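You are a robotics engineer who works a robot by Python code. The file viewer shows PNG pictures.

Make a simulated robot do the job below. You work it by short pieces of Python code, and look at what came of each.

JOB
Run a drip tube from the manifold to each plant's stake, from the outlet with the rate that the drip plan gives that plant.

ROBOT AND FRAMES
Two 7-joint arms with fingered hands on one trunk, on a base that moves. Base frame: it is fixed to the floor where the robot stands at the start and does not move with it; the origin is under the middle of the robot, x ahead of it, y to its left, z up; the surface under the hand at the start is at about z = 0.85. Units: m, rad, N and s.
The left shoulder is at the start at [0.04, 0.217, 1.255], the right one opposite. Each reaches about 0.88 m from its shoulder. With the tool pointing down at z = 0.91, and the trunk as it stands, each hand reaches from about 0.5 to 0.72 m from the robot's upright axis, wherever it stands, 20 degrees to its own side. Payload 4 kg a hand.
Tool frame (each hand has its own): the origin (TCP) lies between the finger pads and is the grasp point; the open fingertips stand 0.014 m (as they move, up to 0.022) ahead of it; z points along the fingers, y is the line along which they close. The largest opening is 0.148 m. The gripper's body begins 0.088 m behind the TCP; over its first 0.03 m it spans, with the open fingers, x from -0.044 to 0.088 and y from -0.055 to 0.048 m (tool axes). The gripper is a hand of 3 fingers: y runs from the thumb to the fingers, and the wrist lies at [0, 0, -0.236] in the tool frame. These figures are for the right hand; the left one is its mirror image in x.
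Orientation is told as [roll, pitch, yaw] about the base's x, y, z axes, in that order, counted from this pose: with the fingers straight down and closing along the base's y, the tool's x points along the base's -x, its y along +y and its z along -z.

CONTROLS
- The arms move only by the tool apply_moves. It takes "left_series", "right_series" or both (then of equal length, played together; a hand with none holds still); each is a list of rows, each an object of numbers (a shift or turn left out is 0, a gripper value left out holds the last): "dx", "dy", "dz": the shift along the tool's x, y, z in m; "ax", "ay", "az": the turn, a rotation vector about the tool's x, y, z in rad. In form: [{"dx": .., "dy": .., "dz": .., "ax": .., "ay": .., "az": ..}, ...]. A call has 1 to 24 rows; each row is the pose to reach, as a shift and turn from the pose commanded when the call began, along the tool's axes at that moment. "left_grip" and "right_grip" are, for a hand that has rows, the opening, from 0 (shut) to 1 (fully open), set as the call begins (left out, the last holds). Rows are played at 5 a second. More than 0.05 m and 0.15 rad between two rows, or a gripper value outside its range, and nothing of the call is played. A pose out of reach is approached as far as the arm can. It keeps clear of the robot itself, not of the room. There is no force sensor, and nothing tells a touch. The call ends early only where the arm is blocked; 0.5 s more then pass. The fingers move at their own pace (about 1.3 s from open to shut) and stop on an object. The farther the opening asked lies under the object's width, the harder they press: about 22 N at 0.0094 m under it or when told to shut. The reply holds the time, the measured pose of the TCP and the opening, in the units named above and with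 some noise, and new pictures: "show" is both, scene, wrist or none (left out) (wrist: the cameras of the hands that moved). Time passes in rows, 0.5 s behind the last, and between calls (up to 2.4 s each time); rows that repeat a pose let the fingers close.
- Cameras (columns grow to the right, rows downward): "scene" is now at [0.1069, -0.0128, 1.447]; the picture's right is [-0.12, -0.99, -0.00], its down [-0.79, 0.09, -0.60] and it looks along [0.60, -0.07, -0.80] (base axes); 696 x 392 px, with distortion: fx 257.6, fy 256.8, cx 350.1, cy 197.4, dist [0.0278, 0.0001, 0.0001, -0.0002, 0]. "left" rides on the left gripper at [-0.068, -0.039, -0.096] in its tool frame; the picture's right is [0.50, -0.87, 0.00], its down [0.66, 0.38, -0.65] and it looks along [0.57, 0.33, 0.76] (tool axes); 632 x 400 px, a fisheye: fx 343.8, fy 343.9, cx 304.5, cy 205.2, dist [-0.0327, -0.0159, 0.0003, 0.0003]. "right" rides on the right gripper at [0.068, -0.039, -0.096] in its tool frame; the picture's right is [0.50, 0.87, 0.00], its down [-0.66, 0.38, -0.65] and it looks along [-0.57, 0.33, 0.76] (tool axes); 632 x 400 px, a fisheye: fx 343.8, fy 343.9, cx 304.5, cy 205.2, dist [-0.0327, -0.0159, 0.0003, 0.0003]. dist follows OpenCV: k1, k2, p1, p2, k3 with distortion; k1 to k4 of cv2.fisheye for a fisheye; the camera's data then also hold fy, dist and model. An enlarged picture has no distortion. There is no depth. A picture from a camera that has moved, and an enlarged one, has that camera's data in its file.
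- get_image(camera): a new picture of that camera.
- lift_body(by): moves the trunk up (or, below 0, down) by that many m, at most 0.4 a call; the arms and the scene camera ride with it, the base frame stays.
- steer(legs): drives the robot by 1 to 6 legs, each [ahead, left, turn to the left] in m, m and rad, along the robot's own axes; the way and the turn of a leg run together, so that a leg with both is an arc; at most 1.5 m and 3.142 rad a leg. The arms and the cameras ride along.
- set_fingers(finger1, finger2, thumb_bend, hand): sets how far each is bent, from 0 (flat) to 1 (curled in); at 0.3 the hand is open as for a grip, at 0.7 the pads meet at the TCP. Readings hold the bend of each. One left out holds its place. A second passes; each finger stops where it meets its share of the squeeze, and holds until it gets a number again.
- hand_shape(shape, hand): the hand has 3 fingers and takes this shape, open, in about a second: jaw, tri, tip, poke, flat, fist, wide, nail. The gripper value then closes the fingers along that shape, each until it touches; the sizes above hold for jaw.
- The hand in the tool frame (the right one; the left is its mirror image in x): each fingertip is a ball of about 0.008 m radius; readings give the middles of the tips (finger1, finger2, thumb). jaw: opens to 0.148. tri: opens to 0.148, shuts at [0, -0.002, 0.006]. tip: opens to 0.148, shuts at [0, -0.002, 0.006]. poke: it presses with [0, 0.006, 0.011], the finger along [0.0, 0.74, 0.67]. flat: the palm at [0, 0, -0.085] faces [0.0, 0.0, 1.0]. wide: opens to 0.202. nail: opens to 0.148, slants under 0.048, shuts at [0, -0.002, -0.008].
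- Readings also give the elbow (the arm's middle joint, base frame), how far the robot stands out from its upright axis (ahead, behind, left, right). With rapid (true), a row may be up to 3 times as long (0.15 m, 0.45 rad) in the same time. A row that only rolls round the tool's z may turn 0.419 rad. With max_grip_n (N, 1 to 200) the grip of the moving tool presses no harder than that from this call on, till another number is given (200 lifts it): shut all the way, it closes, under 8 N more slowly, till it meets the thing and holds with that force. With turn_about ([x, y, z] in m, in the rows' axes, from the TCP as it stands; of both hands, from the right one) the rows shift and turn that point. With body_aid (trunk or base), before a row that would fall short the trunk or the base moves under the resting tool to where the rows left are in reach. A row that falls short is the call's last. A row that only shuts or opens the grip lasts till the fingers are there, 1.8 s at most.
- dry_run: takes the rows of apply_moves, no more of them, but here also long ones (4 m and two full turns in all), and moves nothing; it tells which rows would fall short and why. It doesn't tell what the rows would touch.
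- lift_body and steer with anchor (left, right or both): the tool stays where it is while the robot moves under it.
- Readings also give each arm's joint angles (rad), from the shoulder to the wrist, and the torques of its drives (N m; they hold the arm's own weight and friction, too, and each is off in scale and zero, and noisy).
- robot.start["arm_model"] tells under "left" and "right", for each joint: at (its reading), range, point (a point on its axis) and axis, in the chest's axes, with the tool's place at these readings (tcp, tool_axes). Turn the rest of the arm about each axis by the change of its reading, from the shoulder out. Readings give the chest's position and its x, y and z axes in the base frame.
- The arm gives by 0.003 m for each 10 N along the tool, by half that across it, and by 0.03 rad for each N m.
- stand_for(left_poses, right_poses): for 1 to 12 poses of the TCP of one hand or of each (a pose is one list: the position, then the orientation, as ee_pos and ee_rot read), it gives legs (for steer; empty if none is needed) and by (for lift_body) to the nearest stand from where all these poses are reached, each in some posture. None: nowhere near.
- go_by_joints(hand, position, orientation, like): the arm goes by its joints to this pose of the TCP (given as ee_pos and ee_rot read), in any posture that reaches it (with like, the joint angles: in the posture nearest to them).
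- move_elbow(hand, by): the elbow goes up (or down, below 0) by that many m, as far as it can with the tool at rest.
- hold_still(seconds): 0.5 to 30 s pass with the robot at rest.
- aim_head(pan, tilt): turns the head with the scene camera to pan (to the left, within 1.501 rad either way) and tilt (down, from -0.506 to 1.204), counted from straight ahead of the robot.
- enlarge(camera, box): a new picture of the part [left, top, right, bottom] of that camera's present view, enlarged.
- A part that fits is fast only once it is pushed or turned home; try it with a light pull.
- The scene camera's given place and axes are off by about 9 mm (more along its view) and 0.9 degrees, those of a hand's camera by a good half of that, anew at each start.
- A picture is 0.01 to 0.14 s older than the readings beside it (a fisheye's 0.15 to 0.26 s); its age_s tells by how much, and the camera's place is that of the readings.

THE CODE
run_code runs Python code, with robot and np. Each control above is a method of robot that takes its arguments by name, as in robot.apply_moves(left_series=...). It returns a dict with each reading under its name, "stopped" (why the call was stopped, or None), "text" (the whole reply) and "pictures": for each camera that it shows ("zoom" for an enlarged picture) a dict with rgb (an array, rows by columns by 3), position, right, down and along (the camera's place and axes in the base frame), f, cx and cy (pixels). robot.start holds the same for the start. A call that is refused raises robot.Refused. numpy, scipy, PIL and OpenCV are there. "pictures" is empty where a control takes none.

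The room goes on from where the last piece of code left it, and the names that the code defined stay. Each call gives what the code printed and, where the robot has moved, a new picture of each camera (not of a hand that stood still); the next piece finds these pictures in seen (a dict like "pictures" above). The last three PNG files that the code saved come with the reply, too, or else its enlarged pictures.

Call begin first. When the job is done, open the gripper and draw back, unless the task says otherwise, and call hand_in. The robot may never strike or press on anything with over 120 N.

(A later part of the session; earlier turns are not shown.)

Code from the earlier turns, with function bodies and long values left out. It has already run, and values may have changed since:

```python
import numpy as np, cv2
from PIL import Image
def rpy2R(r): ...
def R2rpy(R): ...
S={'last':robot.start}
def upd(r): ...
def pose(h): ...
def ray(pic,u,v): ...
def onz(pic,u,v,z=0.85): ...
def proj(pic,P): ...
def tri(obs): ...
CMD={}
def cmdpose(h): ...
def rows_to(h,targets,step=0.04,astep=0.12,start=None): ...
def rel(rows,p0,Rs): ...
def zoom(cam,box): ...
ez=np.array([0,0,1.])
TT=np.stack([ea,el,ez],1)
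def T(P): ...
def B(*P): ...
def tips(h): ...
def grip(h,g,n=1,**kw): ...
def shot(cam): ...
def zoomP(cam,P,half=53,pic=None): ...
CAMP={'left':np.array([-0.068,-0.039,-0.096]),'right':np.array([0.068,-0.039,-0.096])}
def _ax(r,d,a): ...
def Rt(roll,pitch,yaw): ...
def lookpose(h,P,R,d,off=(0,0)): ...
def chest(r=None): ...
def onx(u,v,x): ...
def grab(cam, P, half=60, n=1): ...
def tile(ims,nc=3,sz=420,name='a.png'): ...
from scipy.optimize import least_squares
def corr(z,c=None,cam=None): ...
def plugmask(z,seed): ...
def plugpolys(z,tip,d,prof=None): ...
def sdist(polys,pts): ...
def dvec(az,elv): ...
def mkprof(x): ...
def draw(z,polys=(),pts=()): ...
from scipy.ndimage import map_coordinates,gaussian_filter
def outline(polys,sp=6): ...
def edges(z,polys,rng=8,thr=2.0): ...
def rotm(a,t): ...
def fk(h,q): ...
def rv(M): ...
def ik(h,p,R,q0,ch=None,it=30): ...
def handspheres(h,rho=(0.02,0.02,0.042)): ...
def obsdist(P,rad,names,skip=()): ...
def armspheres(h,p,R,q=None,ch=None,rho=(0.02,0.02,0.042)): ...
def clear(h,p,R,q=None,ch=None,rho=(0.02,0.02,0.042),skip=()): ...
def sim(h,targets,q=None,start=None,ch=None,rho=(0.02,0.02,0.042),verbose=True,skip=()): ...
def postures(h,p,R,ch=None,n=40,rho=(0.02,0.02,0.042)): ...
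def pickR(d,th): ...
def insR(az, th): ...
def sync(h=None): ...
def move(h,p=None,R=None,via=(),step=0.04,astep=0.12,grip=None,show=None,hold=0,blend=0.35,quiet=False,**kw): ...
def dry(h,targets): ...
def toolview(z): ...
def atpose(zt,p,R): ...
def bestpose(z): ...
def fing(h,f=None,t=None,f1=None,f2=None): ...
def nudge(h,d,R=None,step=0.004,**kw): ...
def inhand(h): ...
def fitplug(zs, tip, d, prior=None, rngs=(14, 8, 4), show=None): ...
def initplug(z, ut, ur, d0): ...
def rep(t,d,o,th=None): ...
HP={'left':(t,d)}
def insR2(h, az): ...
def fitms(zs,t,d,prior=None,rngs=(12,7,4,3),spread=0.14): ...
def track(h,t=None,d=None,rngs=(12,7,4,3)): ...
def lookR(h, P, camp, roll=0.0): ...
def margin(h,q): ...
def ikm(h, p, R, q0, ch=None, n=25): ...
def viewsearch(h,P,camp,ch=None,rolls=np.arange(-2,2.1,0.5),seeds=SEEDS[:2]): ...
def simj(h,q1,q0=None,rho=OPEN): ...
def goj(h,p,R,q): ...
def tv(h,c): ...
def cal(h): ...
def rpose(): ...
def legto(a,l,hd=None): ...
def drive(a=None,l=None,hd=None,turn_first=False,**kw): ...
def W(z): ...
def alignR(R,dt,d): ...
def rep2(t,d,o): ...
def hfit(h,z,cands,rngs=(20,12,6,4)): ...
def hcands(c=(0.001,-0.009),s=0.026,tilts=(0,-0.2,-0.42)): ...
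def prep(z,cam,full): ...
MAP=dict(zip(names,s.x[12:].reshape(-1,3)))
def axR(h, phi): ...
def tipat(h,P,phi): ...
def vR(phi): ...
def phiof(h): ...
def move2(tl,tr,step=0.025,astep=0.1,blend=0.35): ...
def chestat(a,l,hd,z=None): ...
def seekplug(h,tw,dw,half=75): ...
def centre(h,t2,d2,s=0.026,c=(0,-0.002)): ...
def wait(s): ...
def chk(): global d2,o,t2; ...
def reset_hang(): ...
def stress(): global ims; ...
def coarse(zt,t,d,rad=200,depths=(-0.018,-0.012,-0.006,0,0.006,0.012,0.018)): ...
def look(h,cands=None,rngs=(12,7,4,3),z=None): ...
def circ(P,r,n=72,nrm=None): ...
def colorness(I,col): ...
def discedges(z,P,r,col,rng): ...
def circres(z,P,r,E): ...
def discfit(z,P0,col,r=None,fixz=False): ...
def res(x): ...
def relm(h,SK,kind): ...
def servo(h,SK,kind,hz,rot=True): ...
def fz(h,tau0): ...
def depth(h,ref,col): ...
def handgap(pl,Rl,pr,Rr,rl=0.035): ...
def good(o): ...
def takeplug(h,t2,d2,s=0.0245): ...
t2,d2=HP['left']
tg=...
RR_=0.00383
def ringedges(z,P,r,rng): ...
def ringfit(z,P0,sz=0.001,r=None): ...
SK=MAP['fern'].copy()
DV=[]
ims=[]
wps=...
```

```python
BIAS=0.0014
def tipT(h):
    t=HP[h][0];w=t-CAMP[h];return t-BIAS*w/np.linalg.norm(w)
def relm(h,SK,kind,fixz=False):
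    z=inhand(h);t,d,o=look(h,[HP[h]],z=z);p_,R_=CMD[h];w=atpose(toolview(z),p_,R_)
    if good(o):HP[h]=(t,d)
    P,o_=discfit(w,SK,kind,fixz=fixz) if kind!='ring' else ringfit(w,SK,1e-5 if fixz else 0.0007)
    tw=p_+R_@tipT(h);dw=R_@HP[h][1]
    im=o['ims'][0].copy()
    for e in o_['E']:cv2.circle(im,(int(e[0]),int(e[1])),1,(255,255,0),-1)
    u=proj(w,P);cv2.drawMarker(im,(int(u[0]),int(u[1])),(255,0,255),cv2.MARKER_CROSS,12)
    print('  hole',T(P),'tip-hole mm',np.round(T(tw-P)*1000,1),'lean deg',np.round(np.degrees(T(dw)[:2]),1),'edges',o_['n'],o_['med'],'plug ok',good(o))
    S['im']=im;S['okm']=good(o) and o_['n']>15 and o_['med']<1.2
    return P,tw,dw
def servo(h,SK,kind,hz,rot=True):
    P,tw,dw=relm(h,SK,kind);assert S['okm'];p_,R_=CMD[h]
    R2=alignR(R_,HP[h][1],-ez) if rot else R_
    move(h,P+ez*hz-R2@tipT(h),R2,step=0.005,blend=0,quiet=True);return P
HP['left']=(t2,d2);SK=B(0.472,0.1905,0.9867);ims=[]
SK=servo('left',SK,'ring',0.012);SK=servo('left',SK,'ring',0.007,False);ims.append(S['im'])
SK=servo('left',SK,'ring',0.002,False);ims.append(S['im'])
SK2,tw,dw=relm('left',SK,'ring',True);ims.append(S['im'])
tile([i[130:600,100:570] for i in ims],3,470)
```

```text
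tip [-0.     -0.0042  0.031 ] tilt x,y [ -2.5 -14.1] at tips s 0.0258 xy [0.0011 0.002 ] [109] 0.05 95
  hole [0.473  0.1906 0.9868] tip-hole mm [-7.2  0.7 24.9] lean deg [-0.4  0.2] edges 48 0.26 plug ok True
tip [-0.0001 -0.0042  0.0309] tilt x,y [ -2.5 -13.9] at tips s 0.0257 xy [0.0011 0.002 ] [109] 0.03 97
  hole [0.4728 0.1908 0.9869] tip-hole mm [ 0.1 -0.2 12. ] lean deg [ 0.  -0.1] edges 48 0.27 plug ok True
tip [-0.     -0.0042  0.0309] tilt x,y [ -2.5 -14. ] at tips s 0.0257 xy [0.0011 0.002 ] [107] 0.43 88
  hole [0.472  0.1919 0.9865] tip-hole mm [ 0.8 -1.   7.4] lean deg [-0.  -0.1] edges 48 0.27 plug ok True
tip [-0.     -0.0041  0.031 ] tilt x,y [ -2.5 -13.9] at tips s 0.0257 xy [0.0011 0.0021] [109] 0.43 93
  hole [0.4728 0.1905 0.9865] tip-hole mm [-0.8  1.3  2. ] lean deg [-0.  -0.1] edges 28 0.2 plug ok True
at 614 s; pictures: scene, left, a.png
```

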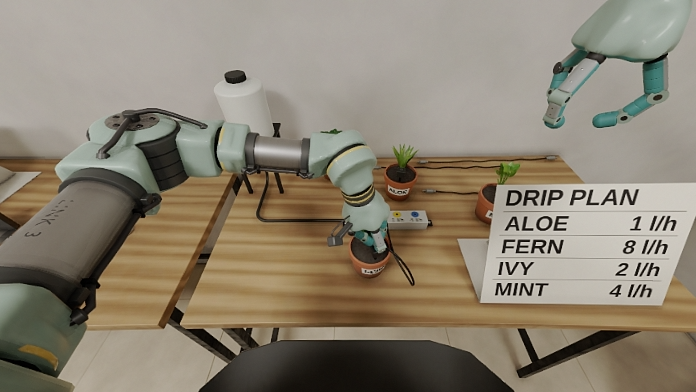

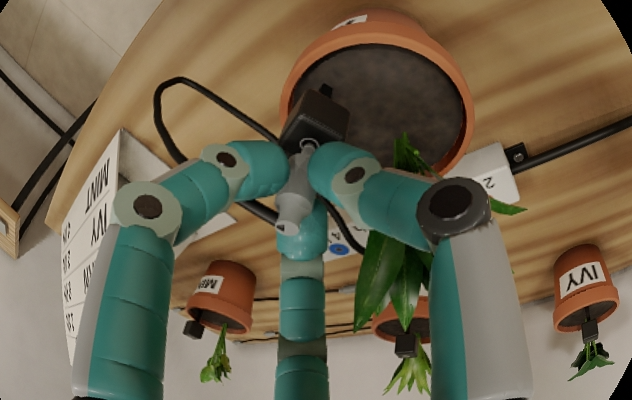

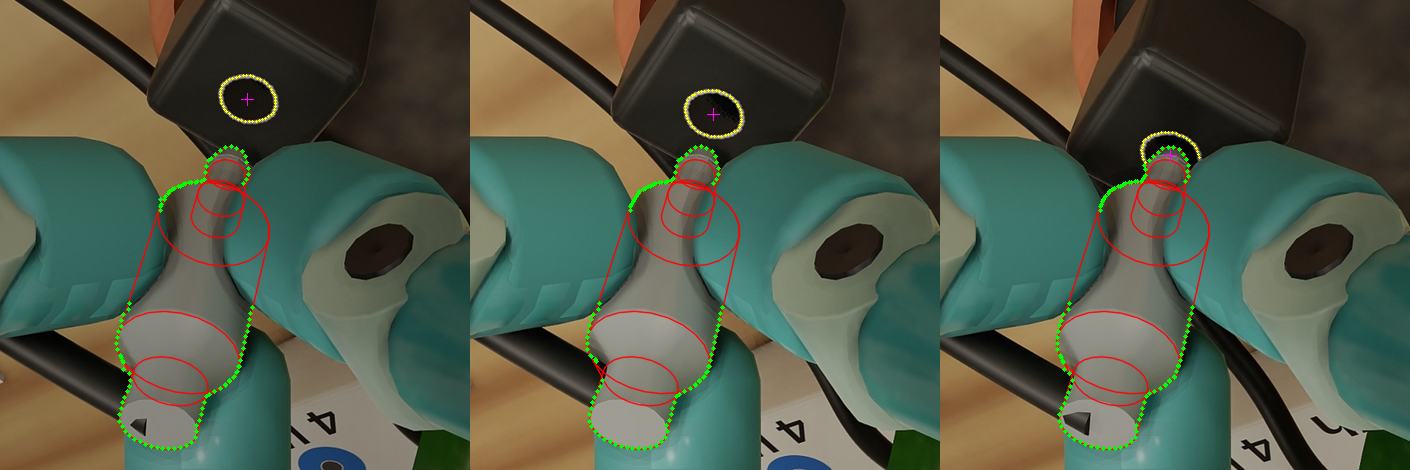

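```python
def insert(h,SK,kind,fmax=10.5,pull=3.0):
    ims=[];taus=[np.array(S['last'][h+'_joint torques'])]
    for i in range(5):
        P,tw,dw=relm(h,SK,kind,True);e=tw-P
        if not S['okm']:print('no measure');tile([S['im']],1,500);return False
        if np.linalg.norm(e[:2])<0.0006:break
        r=nudge(h,np.r_[-0.6*e[:2],0],quiet=True);taus.append(np.array(r[h+'_joint torques']))
    ims.append(S['im']);tau0=np.mean(taus,0);dep=-e[2];t0=HP[h][0].copy();cd=dep;log=[];ok=False
    for i in range(14):
        st=0.002 if cd<0.012 else 0.0015
        lat=np.zeros(3)
        if cd<0.002 and S['okm'] and i>0:lat[:2]=-0.5*e[:2]
        r=nudge(h,lat-ez*st,step=0.003,quiet=True);cd+=st;F=fz(h,tau0)
        if cd<0.0045:P,tw,dw=relm(h,SK,kind,True);e=tw-P
        else:
            t,d,o=hfit(h,inhand(h),[HP[h]],(10,6,4,3));S['im']=o['ims'][0]
            if good(o):HP[h]=(t,d)
        slip=t0[2]-HP[h][0][2];est=cd-slip-max(F[2],0)*0.0004
        print('cmd depth %.1f slip %.1f est %.1f F'%(cd*1e3,slip*1e3,est*1e3),np.round(F,1))
        if i%3==2:ims.append(S['im'])
        if F[2]>4.5 and est<0.004:print('blocked at the mouth');nudge(h,ez*(cd+0.003),quiet=True);break
        if F[2]>fmax or (est>0.0115 and F[2]>8.5) or cd>0.0205 or slip>0.005:ok=est>0.0105;break
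    ims.append(S['im'])
    if ok:
        up_=0
        for i in range(6):
            nudge(h,ez*0.002,quiet=True);up_+=0.002;F=fz(h,tau0);print(' up %.0f F'%(up_*1e3),np.round(F,1))
            if F[2]<-pull:break
        else: ok=False
        if ok:nudge(h,-ez*0.0025,quiet=True);print('rest F',np.round(fz(h,tau0),1))
        ims.append(inhand(h)['rgb'])
    S['tau0']=tau0
    tile([i[130:600,100:570] for i in ims],3,420);return ok
print(insert('left',SK,'ring'))
```

```text
tip [-0.     -0.0041  0.031 ] tilt x,y [ -2.5 -13.9] at tips s 0.0257 xy [0.0011 0.002 ] [109] 0.44 93
  hole [0.4728 0.1905 0.9865] tip-hole mm [-0.8  1.3  2. ] lean deg [-0.  -0.2] edges 28 0.21 plug ok True
tip [-0.     -0.0041  0.031 ] tilt x,y [ -2.5 -13.9] at tips s 0.0257 xy [0.0011 0.0021] [109] 0.45 90
  hole [0.4736 0.1896 0.9865] tip-hole mm [-1.1  1.4  2. ] lean deg [-0.  -0.1] edges 27 0.26 plug ok True
tip [-0.0001 -0.0042  0.0307] tilt x,y [ -2.2 -13.8] at tips s 0.0255 xy [0.0009 0.0019] [110] 0.35 93
  hole [0.4742 0.1896 0.9865] tip-hole mm [-1.1  0.7  2.2] lean deg [ 0.3 -0.4] edges 27 0.28 plug ok True
tip [-0.0001 -0.0042  0.0308] tilt x,y [ -2.3 -13.8] at tips s 0.0256 xy [0.0009 0.0019] [109] 0.41 91
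  hole [0.4739 0.1895 0.9865] tip-hole mm [-0.1  0.4  2.1] lean deg [ 0.1 -0.3] edges 31 0.25 plug ok True
tip [-0.     -0.0042  0.0309] tilt x,y [ -2.4 -13.9] at tips s 0.0257 xy [0.001 0.002] [107] 0.44 87
  hole [0.4723 0.1924 0.9865] tip-hole mm [ 1.5 -2.6  0. ] lean deg [ 0.1 -0.1] edges 37 0.28 plug ok True
cmd depth -0.1 slip -0.1 est -0.3 F [-0.   0.5  0.7]
tip [-0.0001 -0.004   0.0305] tilt x,y [ -1.8 -13.2] at tips s 0.0252 xy [0.0007 0.0017] [101] 0.43 81
  hole [0.4727 0.1933 0.9865] tip-hole mm [ 0.3 -2.2 -1.6] lean deg [ 0.5 -0.9] edges 22 0.27 plug ok True
cmd depth 1.9 slip 0.3 est 0.9 F [-0.   0.3  1.6]
tip [-0.0001 -0.0038  0.0309] tilt x,y [ -2.8 -13.9] at tips s 0.0257 xy [0.0012 0.0023] [103] 0.39 79
  hole [0.4728 0.1919 0.9865] tip-hole mm [ 0.  -0.  -3.9] lean deg [-0.4 -0.1] edges 23 0.28 plug ok True
cmd depth 3.9 slip -0.1 est 2.9 F [-0.2 -0.1  2.7]
cmd depth 5.9 slip 0.1 est 4.5 F [-0.5 -0.   3.1]
cmd depth 7.9 slip 0.0 est 6.1 F [ 0.  -0.4  4.3]
cmd depth 9.9 slip 0.3 est 7.3 F [-0.3 -0.7  5.5]
cmd depth 11.9 slip 0.4 est 8.3 F [-0.9  0.2  8. ]
cmd depth 13.9 slip 1.0 est 9.5 F [-0.3  0.2  8.2]
cmd depth 15.4 slip 1.1 est 11.7 F [-0.6 -0.5  6.3]
cmd depth 16.9 slip 1.0 est 13.1 F [0.3 0.1 6.9]
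cmd depth 18.4 slip 0.6 est 14.4 F [-0.3 -0.1  8.5]
cmd depth 19.9 slip 2.1 est 13.0 F [-0.8  1.3 11.8]
 up 2 F [ 0.7 -0.3  7.4]
 up 4 F [ 1.1 -0.5  5.8]
 up 6 F [ 1.5 -0.9  2.2]
 up 8 F [ 1.5 -1.1  0.4]
 up 10 F [ 0.8 -1.2 -3.8]
rest F [-1.   0.8 -0.9]
True
at 625 s; pictures: scene, left, a.png
```

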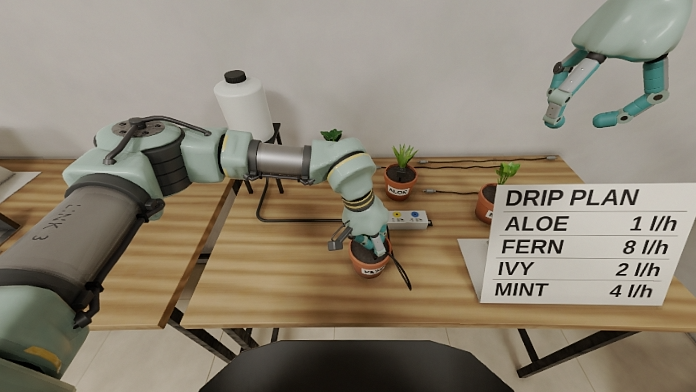

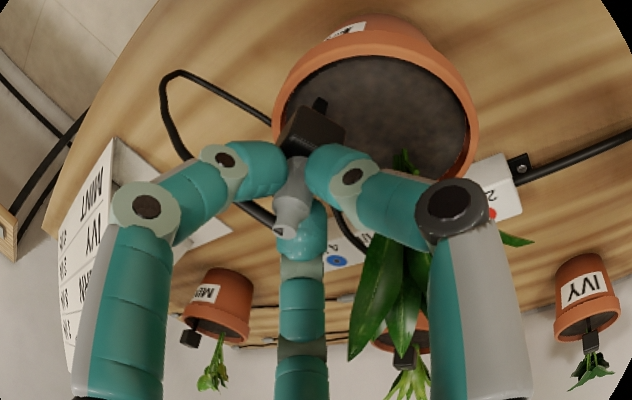

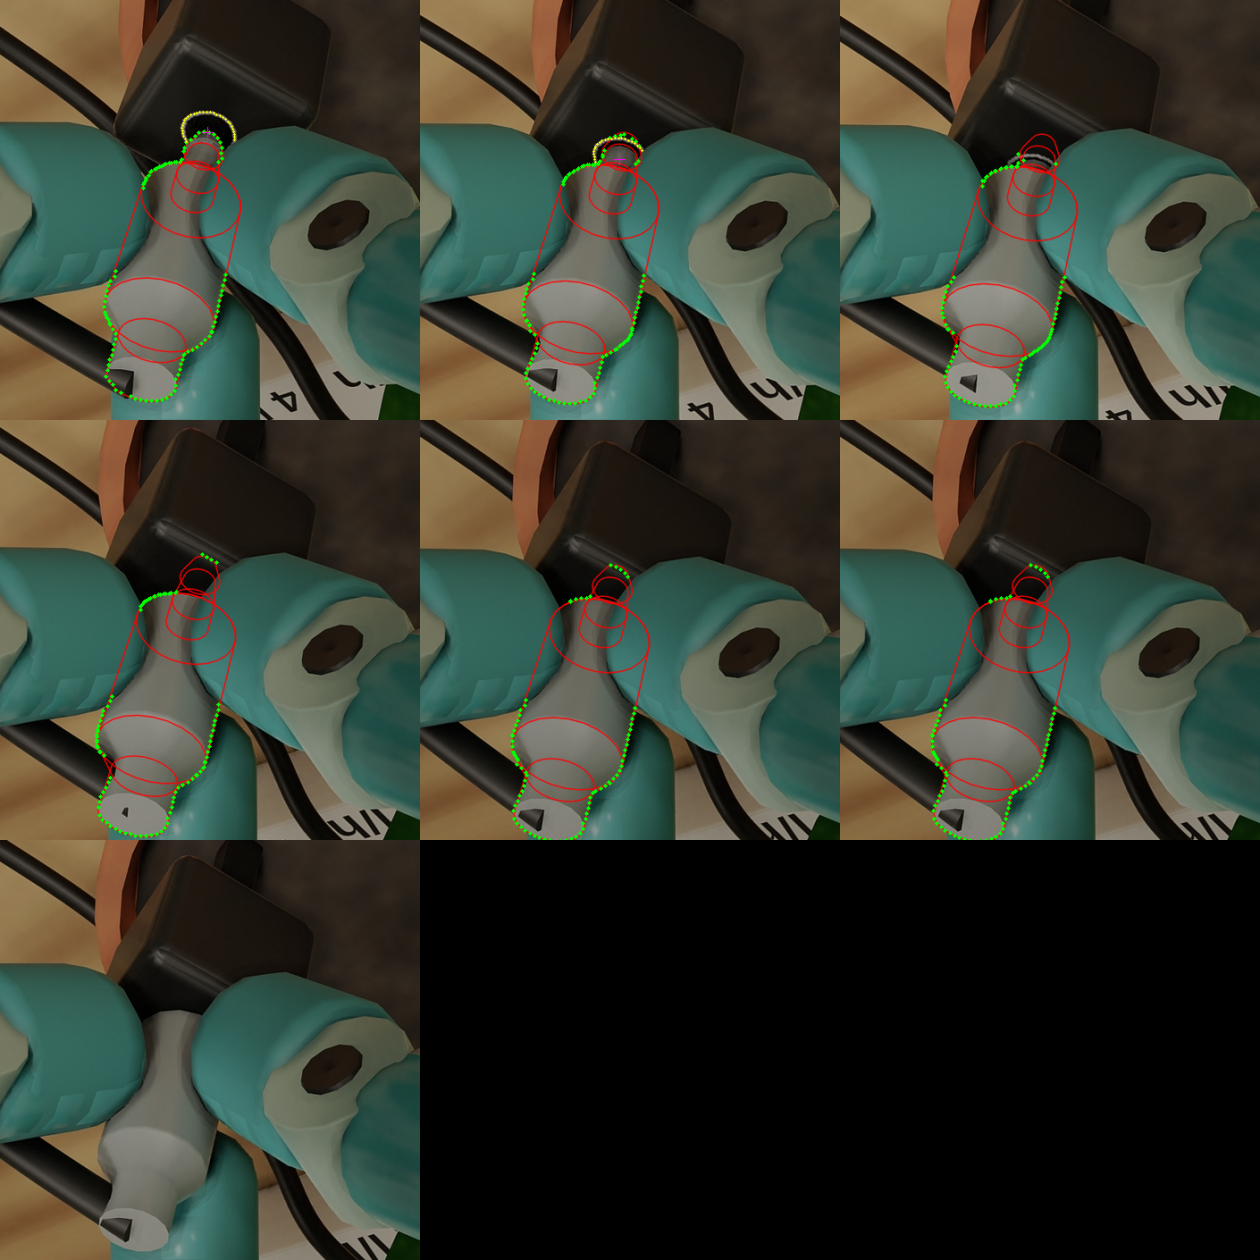

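```python
def release(h,back_d=0.03,up=0.05):
    grip(h,0.3,n=6);p0,R0_=CMD[h];back=-R0_[:,1].copy();back[2]=0;back/=np.linalg.norm(back)
    nudge(h,ez*0.03+back*0.008,step=0.008,quiet=True);z=inhand(h)
    nudge(h,ez*up+back*back_d,step=0.015,quiet=True);HP.pop(h,None);return z
za=release('left')
move('left',B(0.45,0.42,1.18),CMD['left'][1])
g2=grab('scene',B(0.55,0.15,0.93),80)
tile([za['rgb'],g2['rgb']],2,632)
```

```text
left at T [0.449  0.4213 1.1799] err [-0.001   0.0013 -0.0001] aerr 0.01 q [ 1.86  0.88 -1.65  2.06 -1.74  1.65  2.07]
at 632 s; pictures: scene, left, a.png
```

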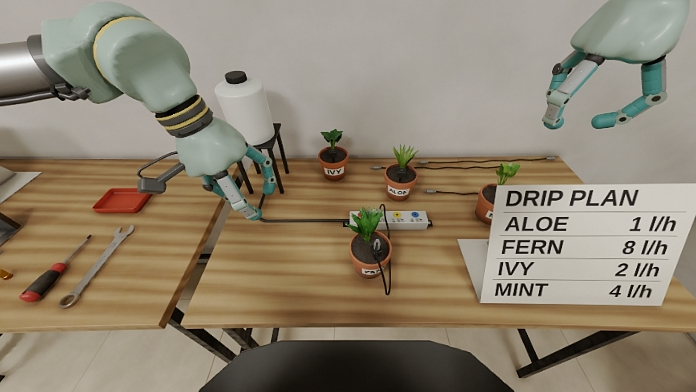

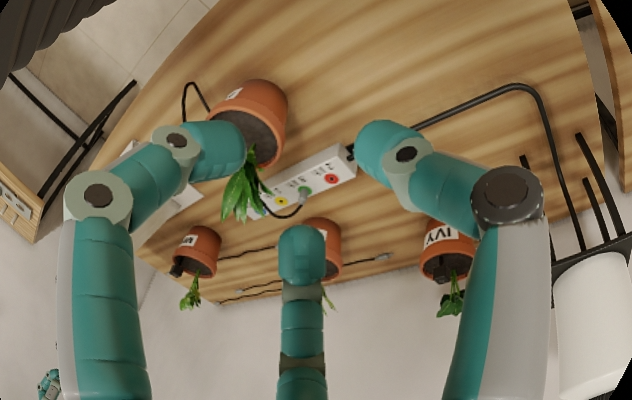

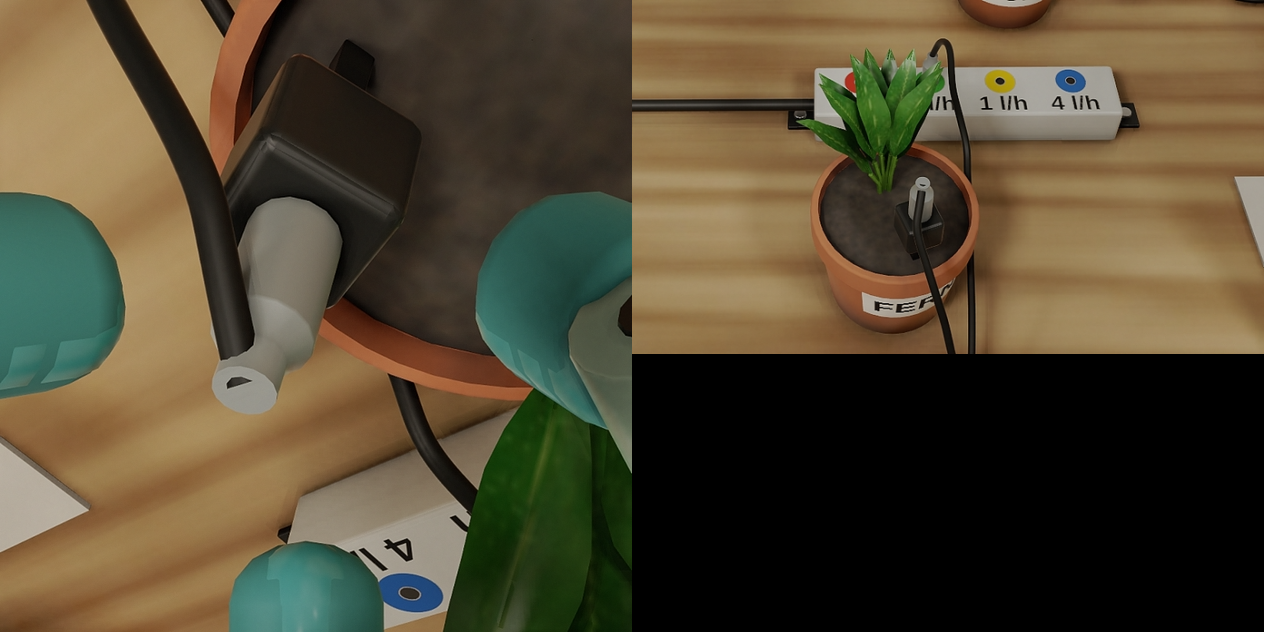

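```python
move('left',B(0.42,0.45,1.27),vR(260))
drive(0.03,-0.25);drive(None,None,0.75);drive(0.11,-0.25)
upd(robot.aim_head(pan=-0.75,tilt=0.8))
print(T(CMD['right'][0]),phiof('right'),S['last']['right_joint angles'])
G=B(0.79,-0.365,0.85)
tg=[(B(0.72,-0.30,1.28),vR(280)),(B(0.78,-0.36,1.15),vR(360)),(G+ez*0.08,vR(360)),(G,vR(360))]
q,ok=sim('right',tg,rho=(0.025,)*3)
```

```text
left at T [0.4189 0.4501 1.2692] err [-0.0011  0.0001 -0.0008] aerr 0.002 q [ 2.18  0.79 -1.73  2.03 -1.74  2.    1.96]
robot at [ 0.028 -0.248 -0.014] [0.555, 0.276, 0.526, 0.552]
robot at [ 0.024 -0.246  0.76 ] [0.555, 0.276, 0.523, 0.556]
STOPPED: stopped in leg 1: the robot was blocked (the scanner: something stands in the base's way); the commanded pose is now the measured one
robot at [ 0.095 -0.253  0.762] [0.555, 0.276, 0.523, 0.555]
[ 0.6636 -0.1551  1.2989] 223.72834938353412 [2.166, 0.89, -1.768, 1.609, -2.026, 2.293, -0.103]
[ 0.72 -0.3   1.28] q [ 2.43  1.18 -2.11  1.61 -2.1   2.31 -1.44] err 0.0 [(0.17, 'signC', 'tip'), (0.192, 'wall', 'cam'), (0.219, 'mintleaf', 'tip')]
[ 0.78 -0.36  1.15] q [ 2.29  1.32 -2.29  1.52 -2.01  1.9  -2.85] err 0.0 [(0.15, 'mintleaf', 'tip'), (0.157, 'signC', 'upper'), (0.165, 'wall', 'wrist')]
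[ 0.79  -0.365  0.93 ] q [ 1.66  1.23 -2.26  1.37 -1.71  1.15 -2.62] err 0.0 [(0.04, 'mintleaf', 'cam'), (0.066, 'table', 'tip'), (0.091, 'mintpot', 'cam')]
[ 0.79  -0.365  0.85 ] q [ 1.4   1.12 -2.21  1.19 -1.55  0.94 -2.63] err 0.0 [(-0.014, 'table', 'tip'), (0.04, 'mintleaf', 'cam'), (0.043, 'mintpot', 'cam')]
at 645 s; pictures: scene, right, left
```

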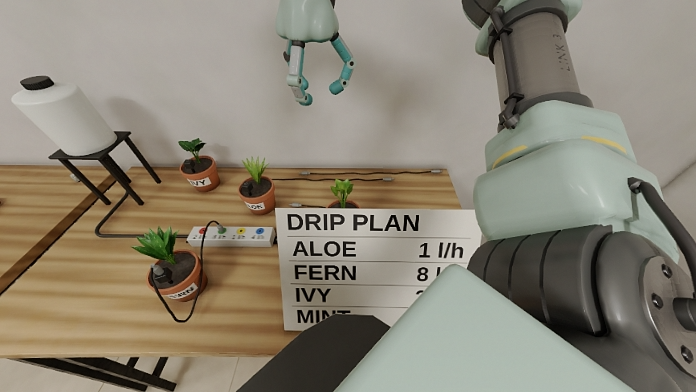

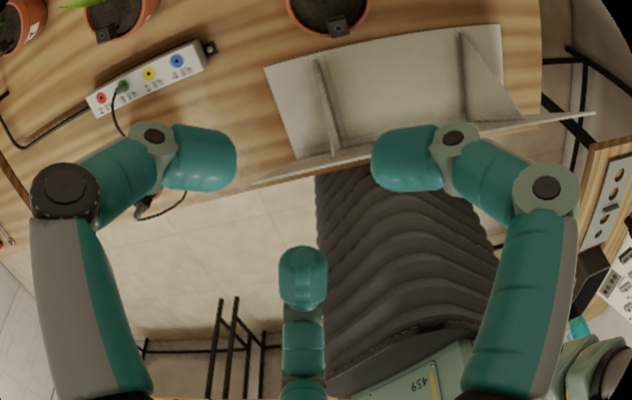

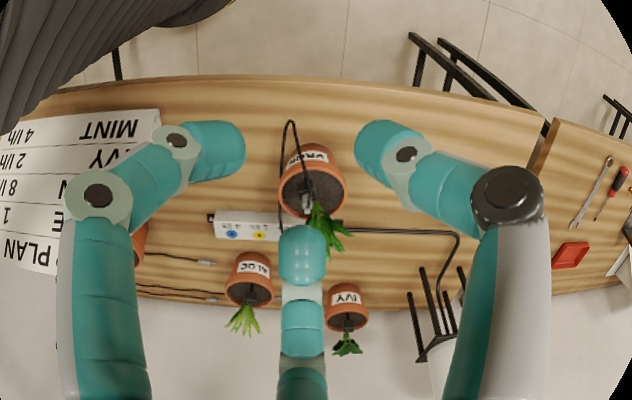

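```python
print([c for c in clear('right',G,vR(360),q) if 'sign' in c[1]])
tg=[(B(0.72,-0.30,1.28),vR(280)),(B(0.78,-0.36,1.12),vR(335)),(G+ez*0.10,vR(355))]
q,ok=sim('right',tg,rho=(0.025,)*3)
move('right',*tg[-1],via=tg[:-1],step=0.03)
print(T(S['last']['right_elbow']),clear('right',*CMD['right'],np.array(S['last']['right_joint angles']))[:4])
a=cal('right');Image.fromarray(a['rgb']).resize((1264,800),Image.BICUBIC).save('a.png')
```

```text
[(0.08, 'signC', 'upper'), (0.147, 'signB', 'fore'), (0.161, 'signA', 'j2')]
[ 0.72 -0.3   1.28] q [ 2.43  1.18 -2.11  1.61 -2.1   2.31 -1.44] err 0.0 [(0.17, 'signC', 'tip'), (0.192, 'wall', 'cam'), (0.219, 'mintleaf', 'tip')]
[ 0.78 -0.36  1.12] q [ 2.18  1.34 -2.23  1.54 -2.01  1.83 -2.36] err 0.0 [(0.129, 'mintleaf', 'tip'), (0.15, 'signC', 'upper'), (0.165, 'wall', 'j2')]
[ 0.79  -0.365  0.95 ] q [ 1.71  1.25 -2.25  1.4  -1.75  1.23 -2.54] err 0.0 [(0.041, 'mintleaf', 'cam'), (0.086, 'table', 'tip'), (0.108, 'mintpot', 'cam')]
right at T [ 0.7905 -0.3653  0.9497] err [ 0.0005 -0.0003 -0.0003] aerr 0.004 q [ 1.68  1.29 -2.16  1.44 -1.83  1.28 -2.53]
[ 0.606  -0.5373  1.3131] [(0.041, 'mintleaf', 'cam'), (0.086, 'table', 'tip'), (0.108, 'mintpot', 'cam'), (0.115, 'signC', 'upper')]
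at 651 s; pictures: scene, right, a.png
```

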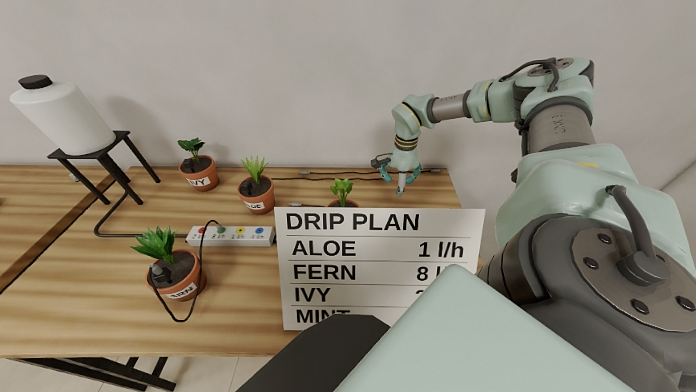

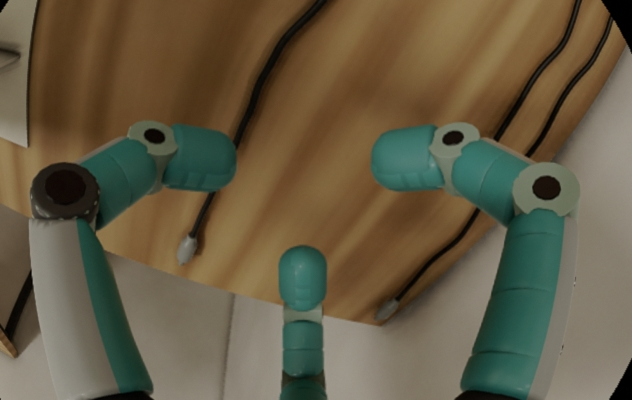

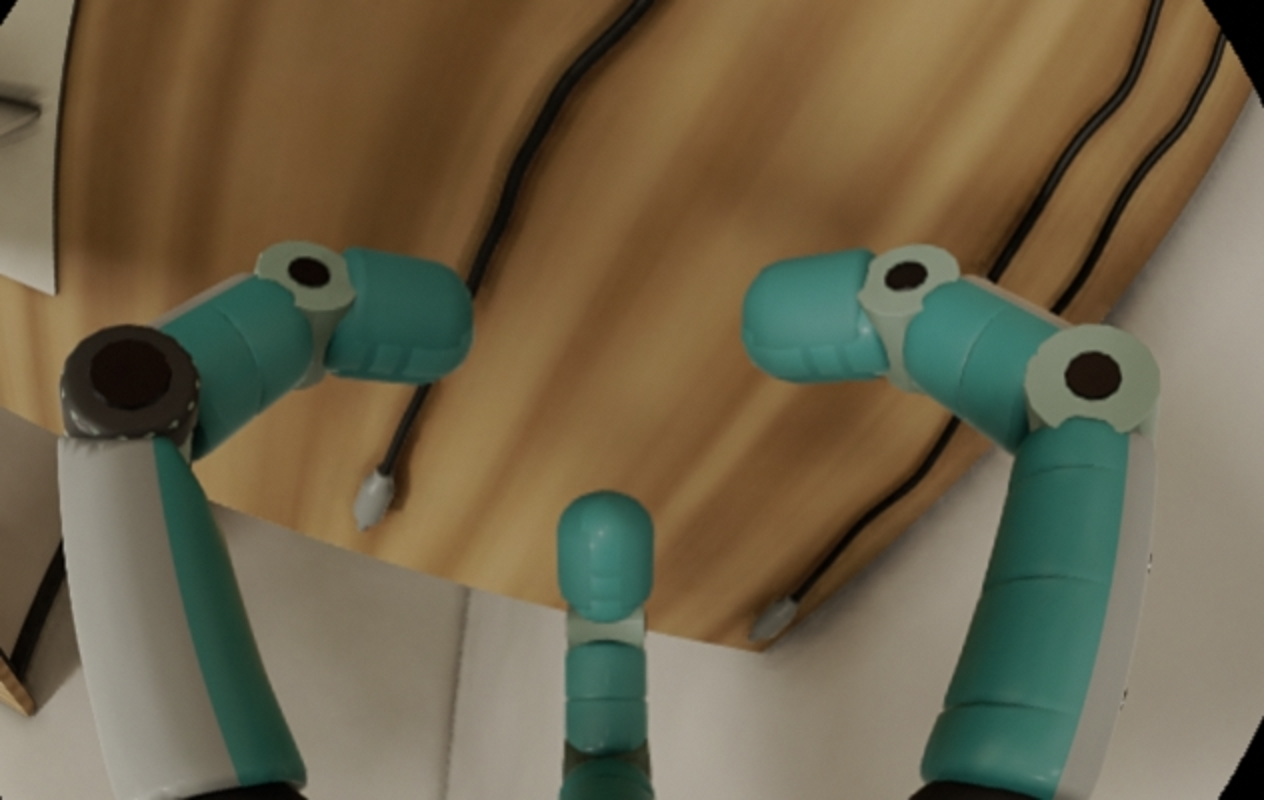

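```python
def line(a,uv,z=0.853,sc=2):
    pts=np.array([onz(a,u/sc,v/sc,z) for u,v in uv]);s=np.r_[0,np.cumsum(np.linalg.norm(np.diff(pts,axis=0),axis=1))];print(np.c_[pts@TT,s]);return pts,s
pts,s=line(a,[(384,474),(424,386),(474,290),(515,178),(565,85),(645,3)])
line(a,[(796,600),(862,522),(915,478),(955,420),(1062,308),(1130,190),(1185,120),(1222,40)])
line(a,[(995,275),(1075,150),(1128,85),(1158,3)])
line(a,[(765,652),(990,452),(1120,295),(1255,92)],0.85)
def atS(pts,s,s0,w=0.018):
    f=lambda x:np.array([np.interp(x,s,pts[:,k]) for k in range(3)]);d=T(f(s0+w)-f(s0-w));return f(s0),np.degrees(np.arctan2(d[1],d[0]))
G,azt=atS(pts,s,0.150);print(T(G),azt)
G[2]=0.85
move('right',G+ez*0.03,vR(azt-90),step=0.02,grip=0.2)
a=cal('right');Image.fromarray(a['rgb']).resize((1264,800),Image.BICUBIC).save('a.png')
```

```text
[[ 0.7578 -0.5198  0.853   0.    ]
 [ 0.7621 -0.4651  0.853   0.0548]
 [ 0.7667 -0.4181  0.853   0.1021]
 [ 0.7651 -0.3753  0.853   0.1449]
 [ 0.7671 -0.3423  0.853   0.178 ]
 [ 0.7768 -0.3105  0.853   0.2112]]
[[ 0.9759 -0.5264  0.853   0.    ]
 [ 0.9665 -0.4603  0.853   0.0668]
 [ 0.9709 -0.4262  0.853   0.1012]
 [ 0.9638 -0.3912  0.853   0.1369]
 [ 0.9694 -0.3239  0.853   0.2044]
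 [ 0.9607 -0.2665  0.853   0.2625]
 [ 0.9663 -0.224   0.853   0.3053]
 [ 0.9634 -0.1792  0.853   0.3503]]
[[ 0.9292 -0.3298  0.853   0.    ]
 [ 0.9255 -0.272   0.853   0.0579]
 [ 0.9303 -0.2359  0.853   0.0943]
 [ 0.9236 -0.1981  0.853   0.1327]]
[[ 0.9975 -0.5851  0.85    0.    ]
 [ 1.0003 -0.3992  0.85    0.1859]
 [ 0.9975 -0.3025  0.85    0.2827]
 [ 1.0023 -0.1759  0.85    0.4094]]
[ 0.7654 -0.3702  0.853 ] 88.48027572379821
right at T [ 0.7651 -0.3705  0.8807] err [-0.0002 -0.0002  0.0007] aerr 0.004 q [ 1.48  1.25 -2.15  1.44 -1.79  1.06 -2.46]
at 652 s; pictures: scene, right, a.png
```

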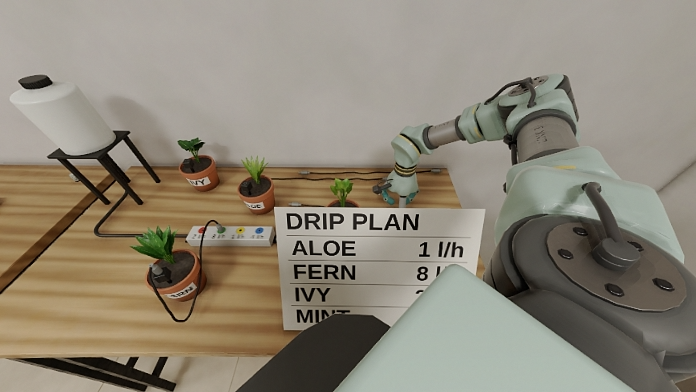

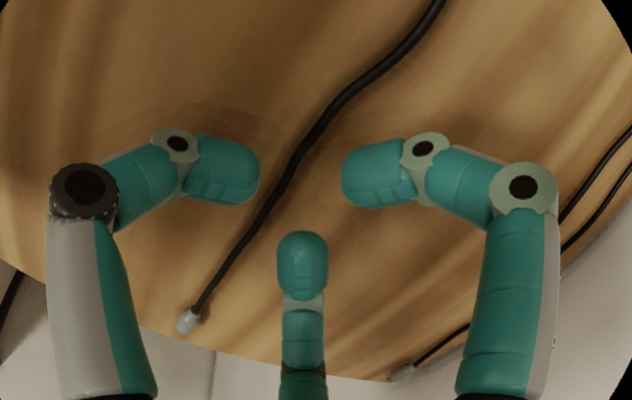

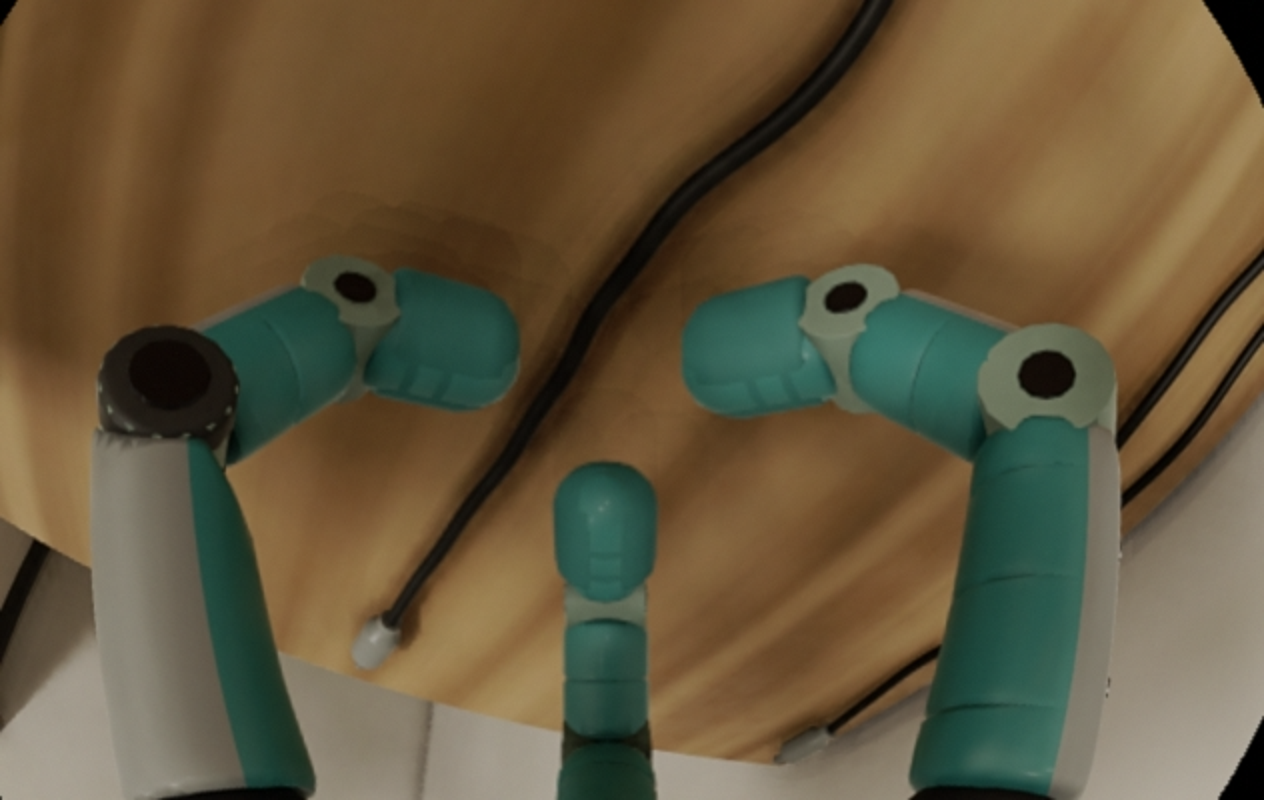

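```python
pts,s=line(a,[(500,472),(560,378),(600,307),(668,213),(720,168)])
def nailpick(h,zt=0.85,fth=2.2,lift=0.05):
    p0=CMD[h][0];r=move(h,np.r_[p0[:2],zt+0.008],step=0.008,quiet=True);taus=[np.array(r[h+'_joint torques'])]
    r=nudge(h,-ez*0.002,quiet=True);taus.append(np.array(r[h+'_joint torques']));r=nudge(h,-ez*0.002,quiet=True);taus.append(np.array(r[h+'_joint torques']));tau0=np.mean(taus,0)
    for i in range(7):
        r=nudge(h,-ez*0.0012,quiet=True);F=fz(h,tau0);print('z cmd %.4f meas %.4f F'%(CMD[h][0][2],r[h+'_ee_pos'][2]),np.round(F,1))
        if F[2]>fth:break
    z0=inhand(h)
    grip(h,0,n=8,max_grip_n=5);tips(h);za=inhand(h)
    nudge(h,ez*lift,step=0.008,quiet=True);tips(h);zb=inhand(h)
    tile([z0['rgb'],za['rgb'],zb['rgb']],3,420)
nailpick('right')
```

```text
[[ 0.7654 -0.4283  0.853   0.    ]
 [ 0.7658 -0.3927  0.853   0.0356]
 [ 0.7649 -0.3713  0.853   0.057 ]
 [ 0.7662 -0.3454  0.853   0.083 ]
 [ 0.7699 -0.332   0.853   0.0968]]
z cmd 0.8533 meas 0.8539 F [-0.  -0.1  0.4]
z cmd 0.8521 meas 0.8512 F [-0.3 -0.4  0.3]
z cmd 0.8509 meas 0.8504 F [-0.1  0.1  1.3]
z cmd 0.8497 meas 0.8488 F [0.1 0.1 0.3]
z cmd 0.8485 meas 0.8485 F [-0.2  0.2  3.9]
right nail 0.0006 [0.73, 0.74, 0.63] [[0.0094, 0.0056, -0.0066], [-0.0067, 0.0039, -0.0065], [-0.0001, -0.0103, -0.0065]]
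right nail 0.0001 [0.73, 0.74, 0.63] [[0.0094, 0.0056, -0.0066], [-0.0071, 0.0042, -0.0058], [0.0004, -0.0091, -0.0079]]
at 662 s; pictures: scene, right, a.png
```

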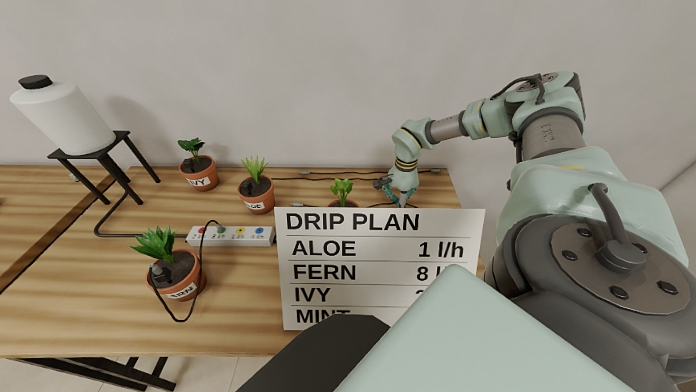

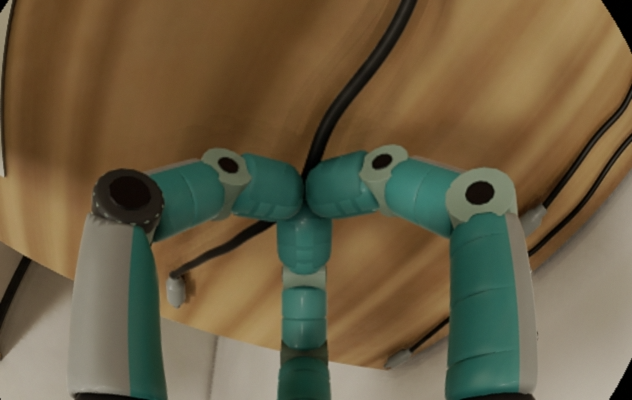

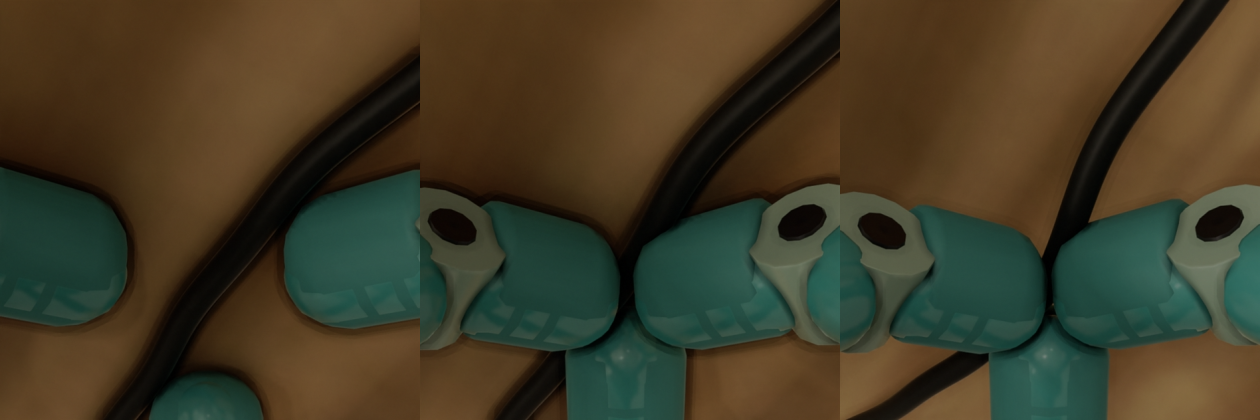

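```python
tg=[(B(0.80,-0.36,1.02),vR(355)),(B(0.82,-0.25,1.18),vR(330)),(B(0.81,-0.16,1.30),vR(310)),(B(0.76,-0.10,1.44),vR(280))]
q,ok=sim('right',tg+[(B(0.62,-0.05,1.44),vR(160))])
assert ok
move('right',*tg[1],via=tg[:1],step=0.015,astep=0.06);g2=grab('scene',B(0.8,-0.15,1.0),110)
move('right',*tg[3],via=tg[2:3],step=0.015,astep=0.06);tips('right')
Image.fromarray(g2['rgb']).save('a.png')
```

```text
[ 0.8  -0.36  1.02] q [ 1.81  1.3  -2.11  1.42 -1.9   1.52 -2.64] err 0.0 [(0.037, 'mintleaf', 'cam'), (0.059, 'table', 'tip'), (0.081, 'mintpot', 'cam')]
[ 0.82 -0.25  1.18] q [ 2.04  1.   -2.07  1.19 -1.92  1.92 -2.34] err 0.0 [(0.081, 'mintleaf', 'tip'), (0.123, 'wall', 'j2'), (0.133, 'signC', 'upper')]
[ 0.81 -0.16  1.3 ] q [ 2.14  0.65 -2.11  0.79 -1.92  2.2  -2.22] err 0.0 [(0.124, 'wall', 'j2'), (0.142, 'mintleaf', 'tip'), (0.168, 'signC', 'upper')]
[ 0.76 -0.1   1.44] q [ 2.25  0.26 -2.42  0.27 -1.9   2.63 -2.21] err 0.065 [(0.135, 'wall', 'j2'), (0.193, 'signC', 'upper'), (0.259, 'signB', 'upper')]
[ 0.62 -0.05  1.44] q [ 2.35  0.41 -1.9   0.99 -2.02  2.57  0.66] err 0.046 [(0.153, 'wall', 'cam'), (0.206, 'signC', 'upper'), (0.27, 'signB', 'upper')]
Traceback (most recent call last):
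  File "code100", line 4, in <module>
    assert ok
           ^^
AssertionError
at 662 s; pictures: none, as the robot has not moved
```

```python
tg=[(B(0.80,-0.36,1.02),vR(355)),(B(0.82,-0.25,1.18),vR(330)),(B(0.80,-0.10,1.28),vR(310)),(B(0.69,-0.06,1.36),vR(280)),(B(0.62,-0.02,1.44),vR(240)),(B(0.60,0.02,1.44),vR(160))]
q,ok=sim('right',tg)
assert ok
move('right',*tg[1],via=tg[:1],step=0.015,astep=0.06);g2=grab('scene',B(0.8,-0.15,1.0),110)
move('right',*tg[3],via=tg[2:3],step=0.015,astep=0.06);tips('right')
Image.fromarray(g2['rgb']).save('a.png')
```

```text
[ 0.8  -0.36  1.02] q [ 1.81  1.3  -2.11  1.42 -1.9   1.52 -2.64] err 0.0 [(0.037, 'mintleaf', 'cam'), (0.059, 'table', 'tip'), (0.081, 'mintpot', 'cam')]
[ 0.82 -0.25  1.18] q [ 2.04  1.   -2.07  1.19 -1.92  1.92 -2.34] err 0.0 [(0.081, 'mintleaf', 'tip'), (0.123, 'wall', 'j2'), (0.133, 'signC', 'upper')]
[ 0.8  -0.1   1.28] q [ 2.05  0.53 -2.06  0.69 -1.88  2.16 -2.16] err 0.0 [(0.125, 'wall', 'j2'), (0.136, 'mintleaf', 'tip'), (0.167, 'signC', 'upper')]
[ 0.69 -0.06  1.36] q [ 2.22  0.51 -1.96  1.02 -1.91  2.3  -1.36] err 0.0 [(0.159, 'wall', 'j2'), (0.189, 'signC', 'upper'), (0.242, 'mintleaf', 'tip')]
[ 0.62 -0.02  1.44] q [ 2.33  0.3  -1.97  0.84 -1.95  2.54 -0.79] err 0.0 [(0.202, 'signC', 'upper'), (0.227, 'wall', 'cam'), (0.268, 'signB', 'upper')]
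[0.6  0.02 1.44] q [ 2.26  0.19 -1.85  0.69 -2.15  2.68  0.51] err 0.0 [(0.213, 'signC', 'upper'), (0.274, 'wall', 'cam'), (0.276, 'signB', 'upper')]
right at T [ 0.822  -0.2525  1.1797] err [ 0.002  -0.0025 -0.0003] aerr 0.01 q [ 2.05  1.02 -2.07  1.22 -1.92  1.91 -2.33]
right at T [ 0.6868 -0.0597  1.359 ] err [-0.0032  0.0003 -0.001 ] aerr 0.004 q [ 2.24  0.52 -1.97  1.08 -1.89  2.28 -1.31]
right nail 0.0001 [0.73, 0.74, 0.63] [[0.0082, 0.0054, -0.007], [-0.0074, 0.005, -0.007], [0.0004, -0.0091, -0.0079]]
at 677 s; pictures: scene, right, a.png
```

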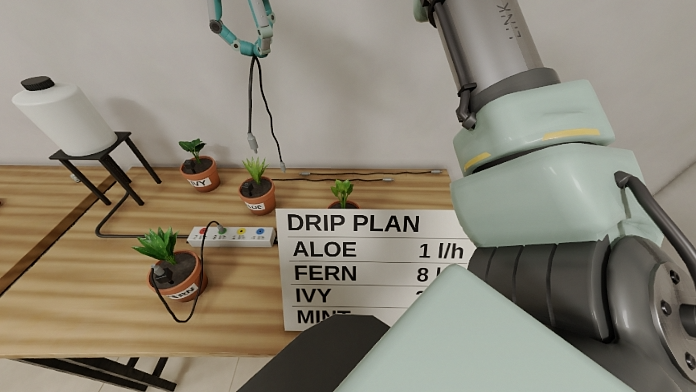

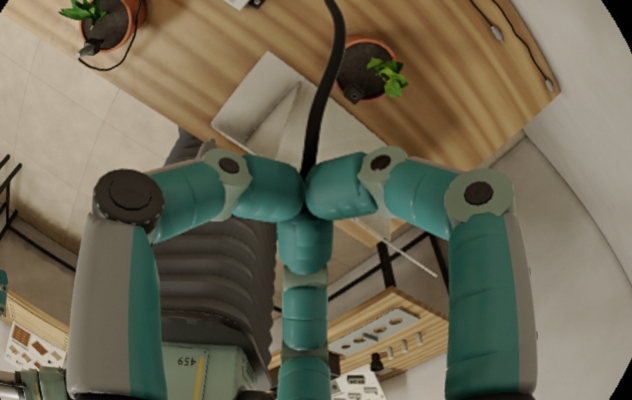

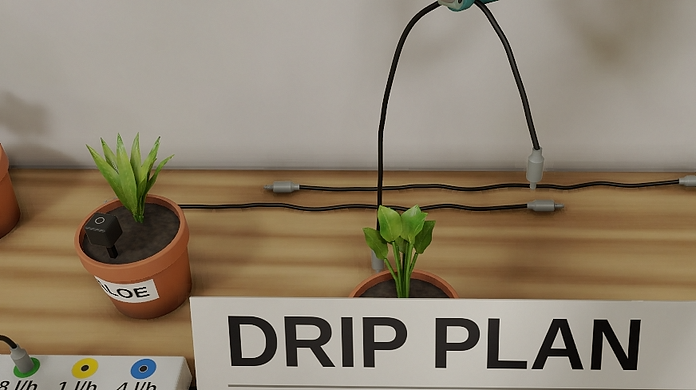

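```python
move('right',*tg[5],via=tg[4:5],step=0.015,astep=0.07)
drive(0.0,0.52,0.0)
move('right',B(0.53,0.42,1.30),vR(115),step=0.015)
upd(robot.aim_head(pan=0,tilt=0.75))
RA=insR(-np.pi/2,np.radians(61))
tgl=[(B(0.47,0.62,1.1),RA),(B(0.46,0.54,1.0),RA)]
sim('left',tgl,rho=(0.04,)*3);move('left',*tgl[-1],via=tgl[:-1],grip=0.45)
wait(2)
P=B(0.48,0.39,0.97)
g1=grab('left',P,110);g2=grab('scene',P,58)
tile([g1['rgb'],g2['rgb']],2,632)
```

```text
right at T [0.6009 0.0213 1.4413] err [0.0009 0.0013 0.0013] aerr 0.007 q [ 2.28  0.2  -1.87  0.72 -2.1   2.65  0.55]
robot at [-0.001  0.522  0.017] [0.611, 0.276, 0.523, 0.337]
right at T [0.5304 0.4208 1.3003] err [0.0004 0.0008 0.0003] aerr 0.004 q [ 1.95  0.38 -1.48  1.36 -2.15  2.36  1.31]
[0.47 0.62 1.1 ] q [ 1.54  0.74 -1.57  1.89 -1.73  1.31  2.28] err 0.0 [(0.217, 'table', 'tip'), (0.221, 'tank', 'j2'), (0.337, 'fernleaf', 'tip')]
[0.46 0.54 1.  ] q [ 1.36  0.54 -1.64  1.83 -1.94  1.13  2.5 ] err 0.0 [(0.117, 'table', 'tip'), (0.22, 'tank', 'j2'), (0.255, 'fernleaf', 'tip')]
left at T [0.4608 0.5379 1.0006] err [ 0.0008 -0.0021  0.0006] aerr 0.004 q [ 1.35  0.55 -1.63  1.84 -1.96  1.14  2.5 ]
at 705 s; pictures: scene, right, left, a.png
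```

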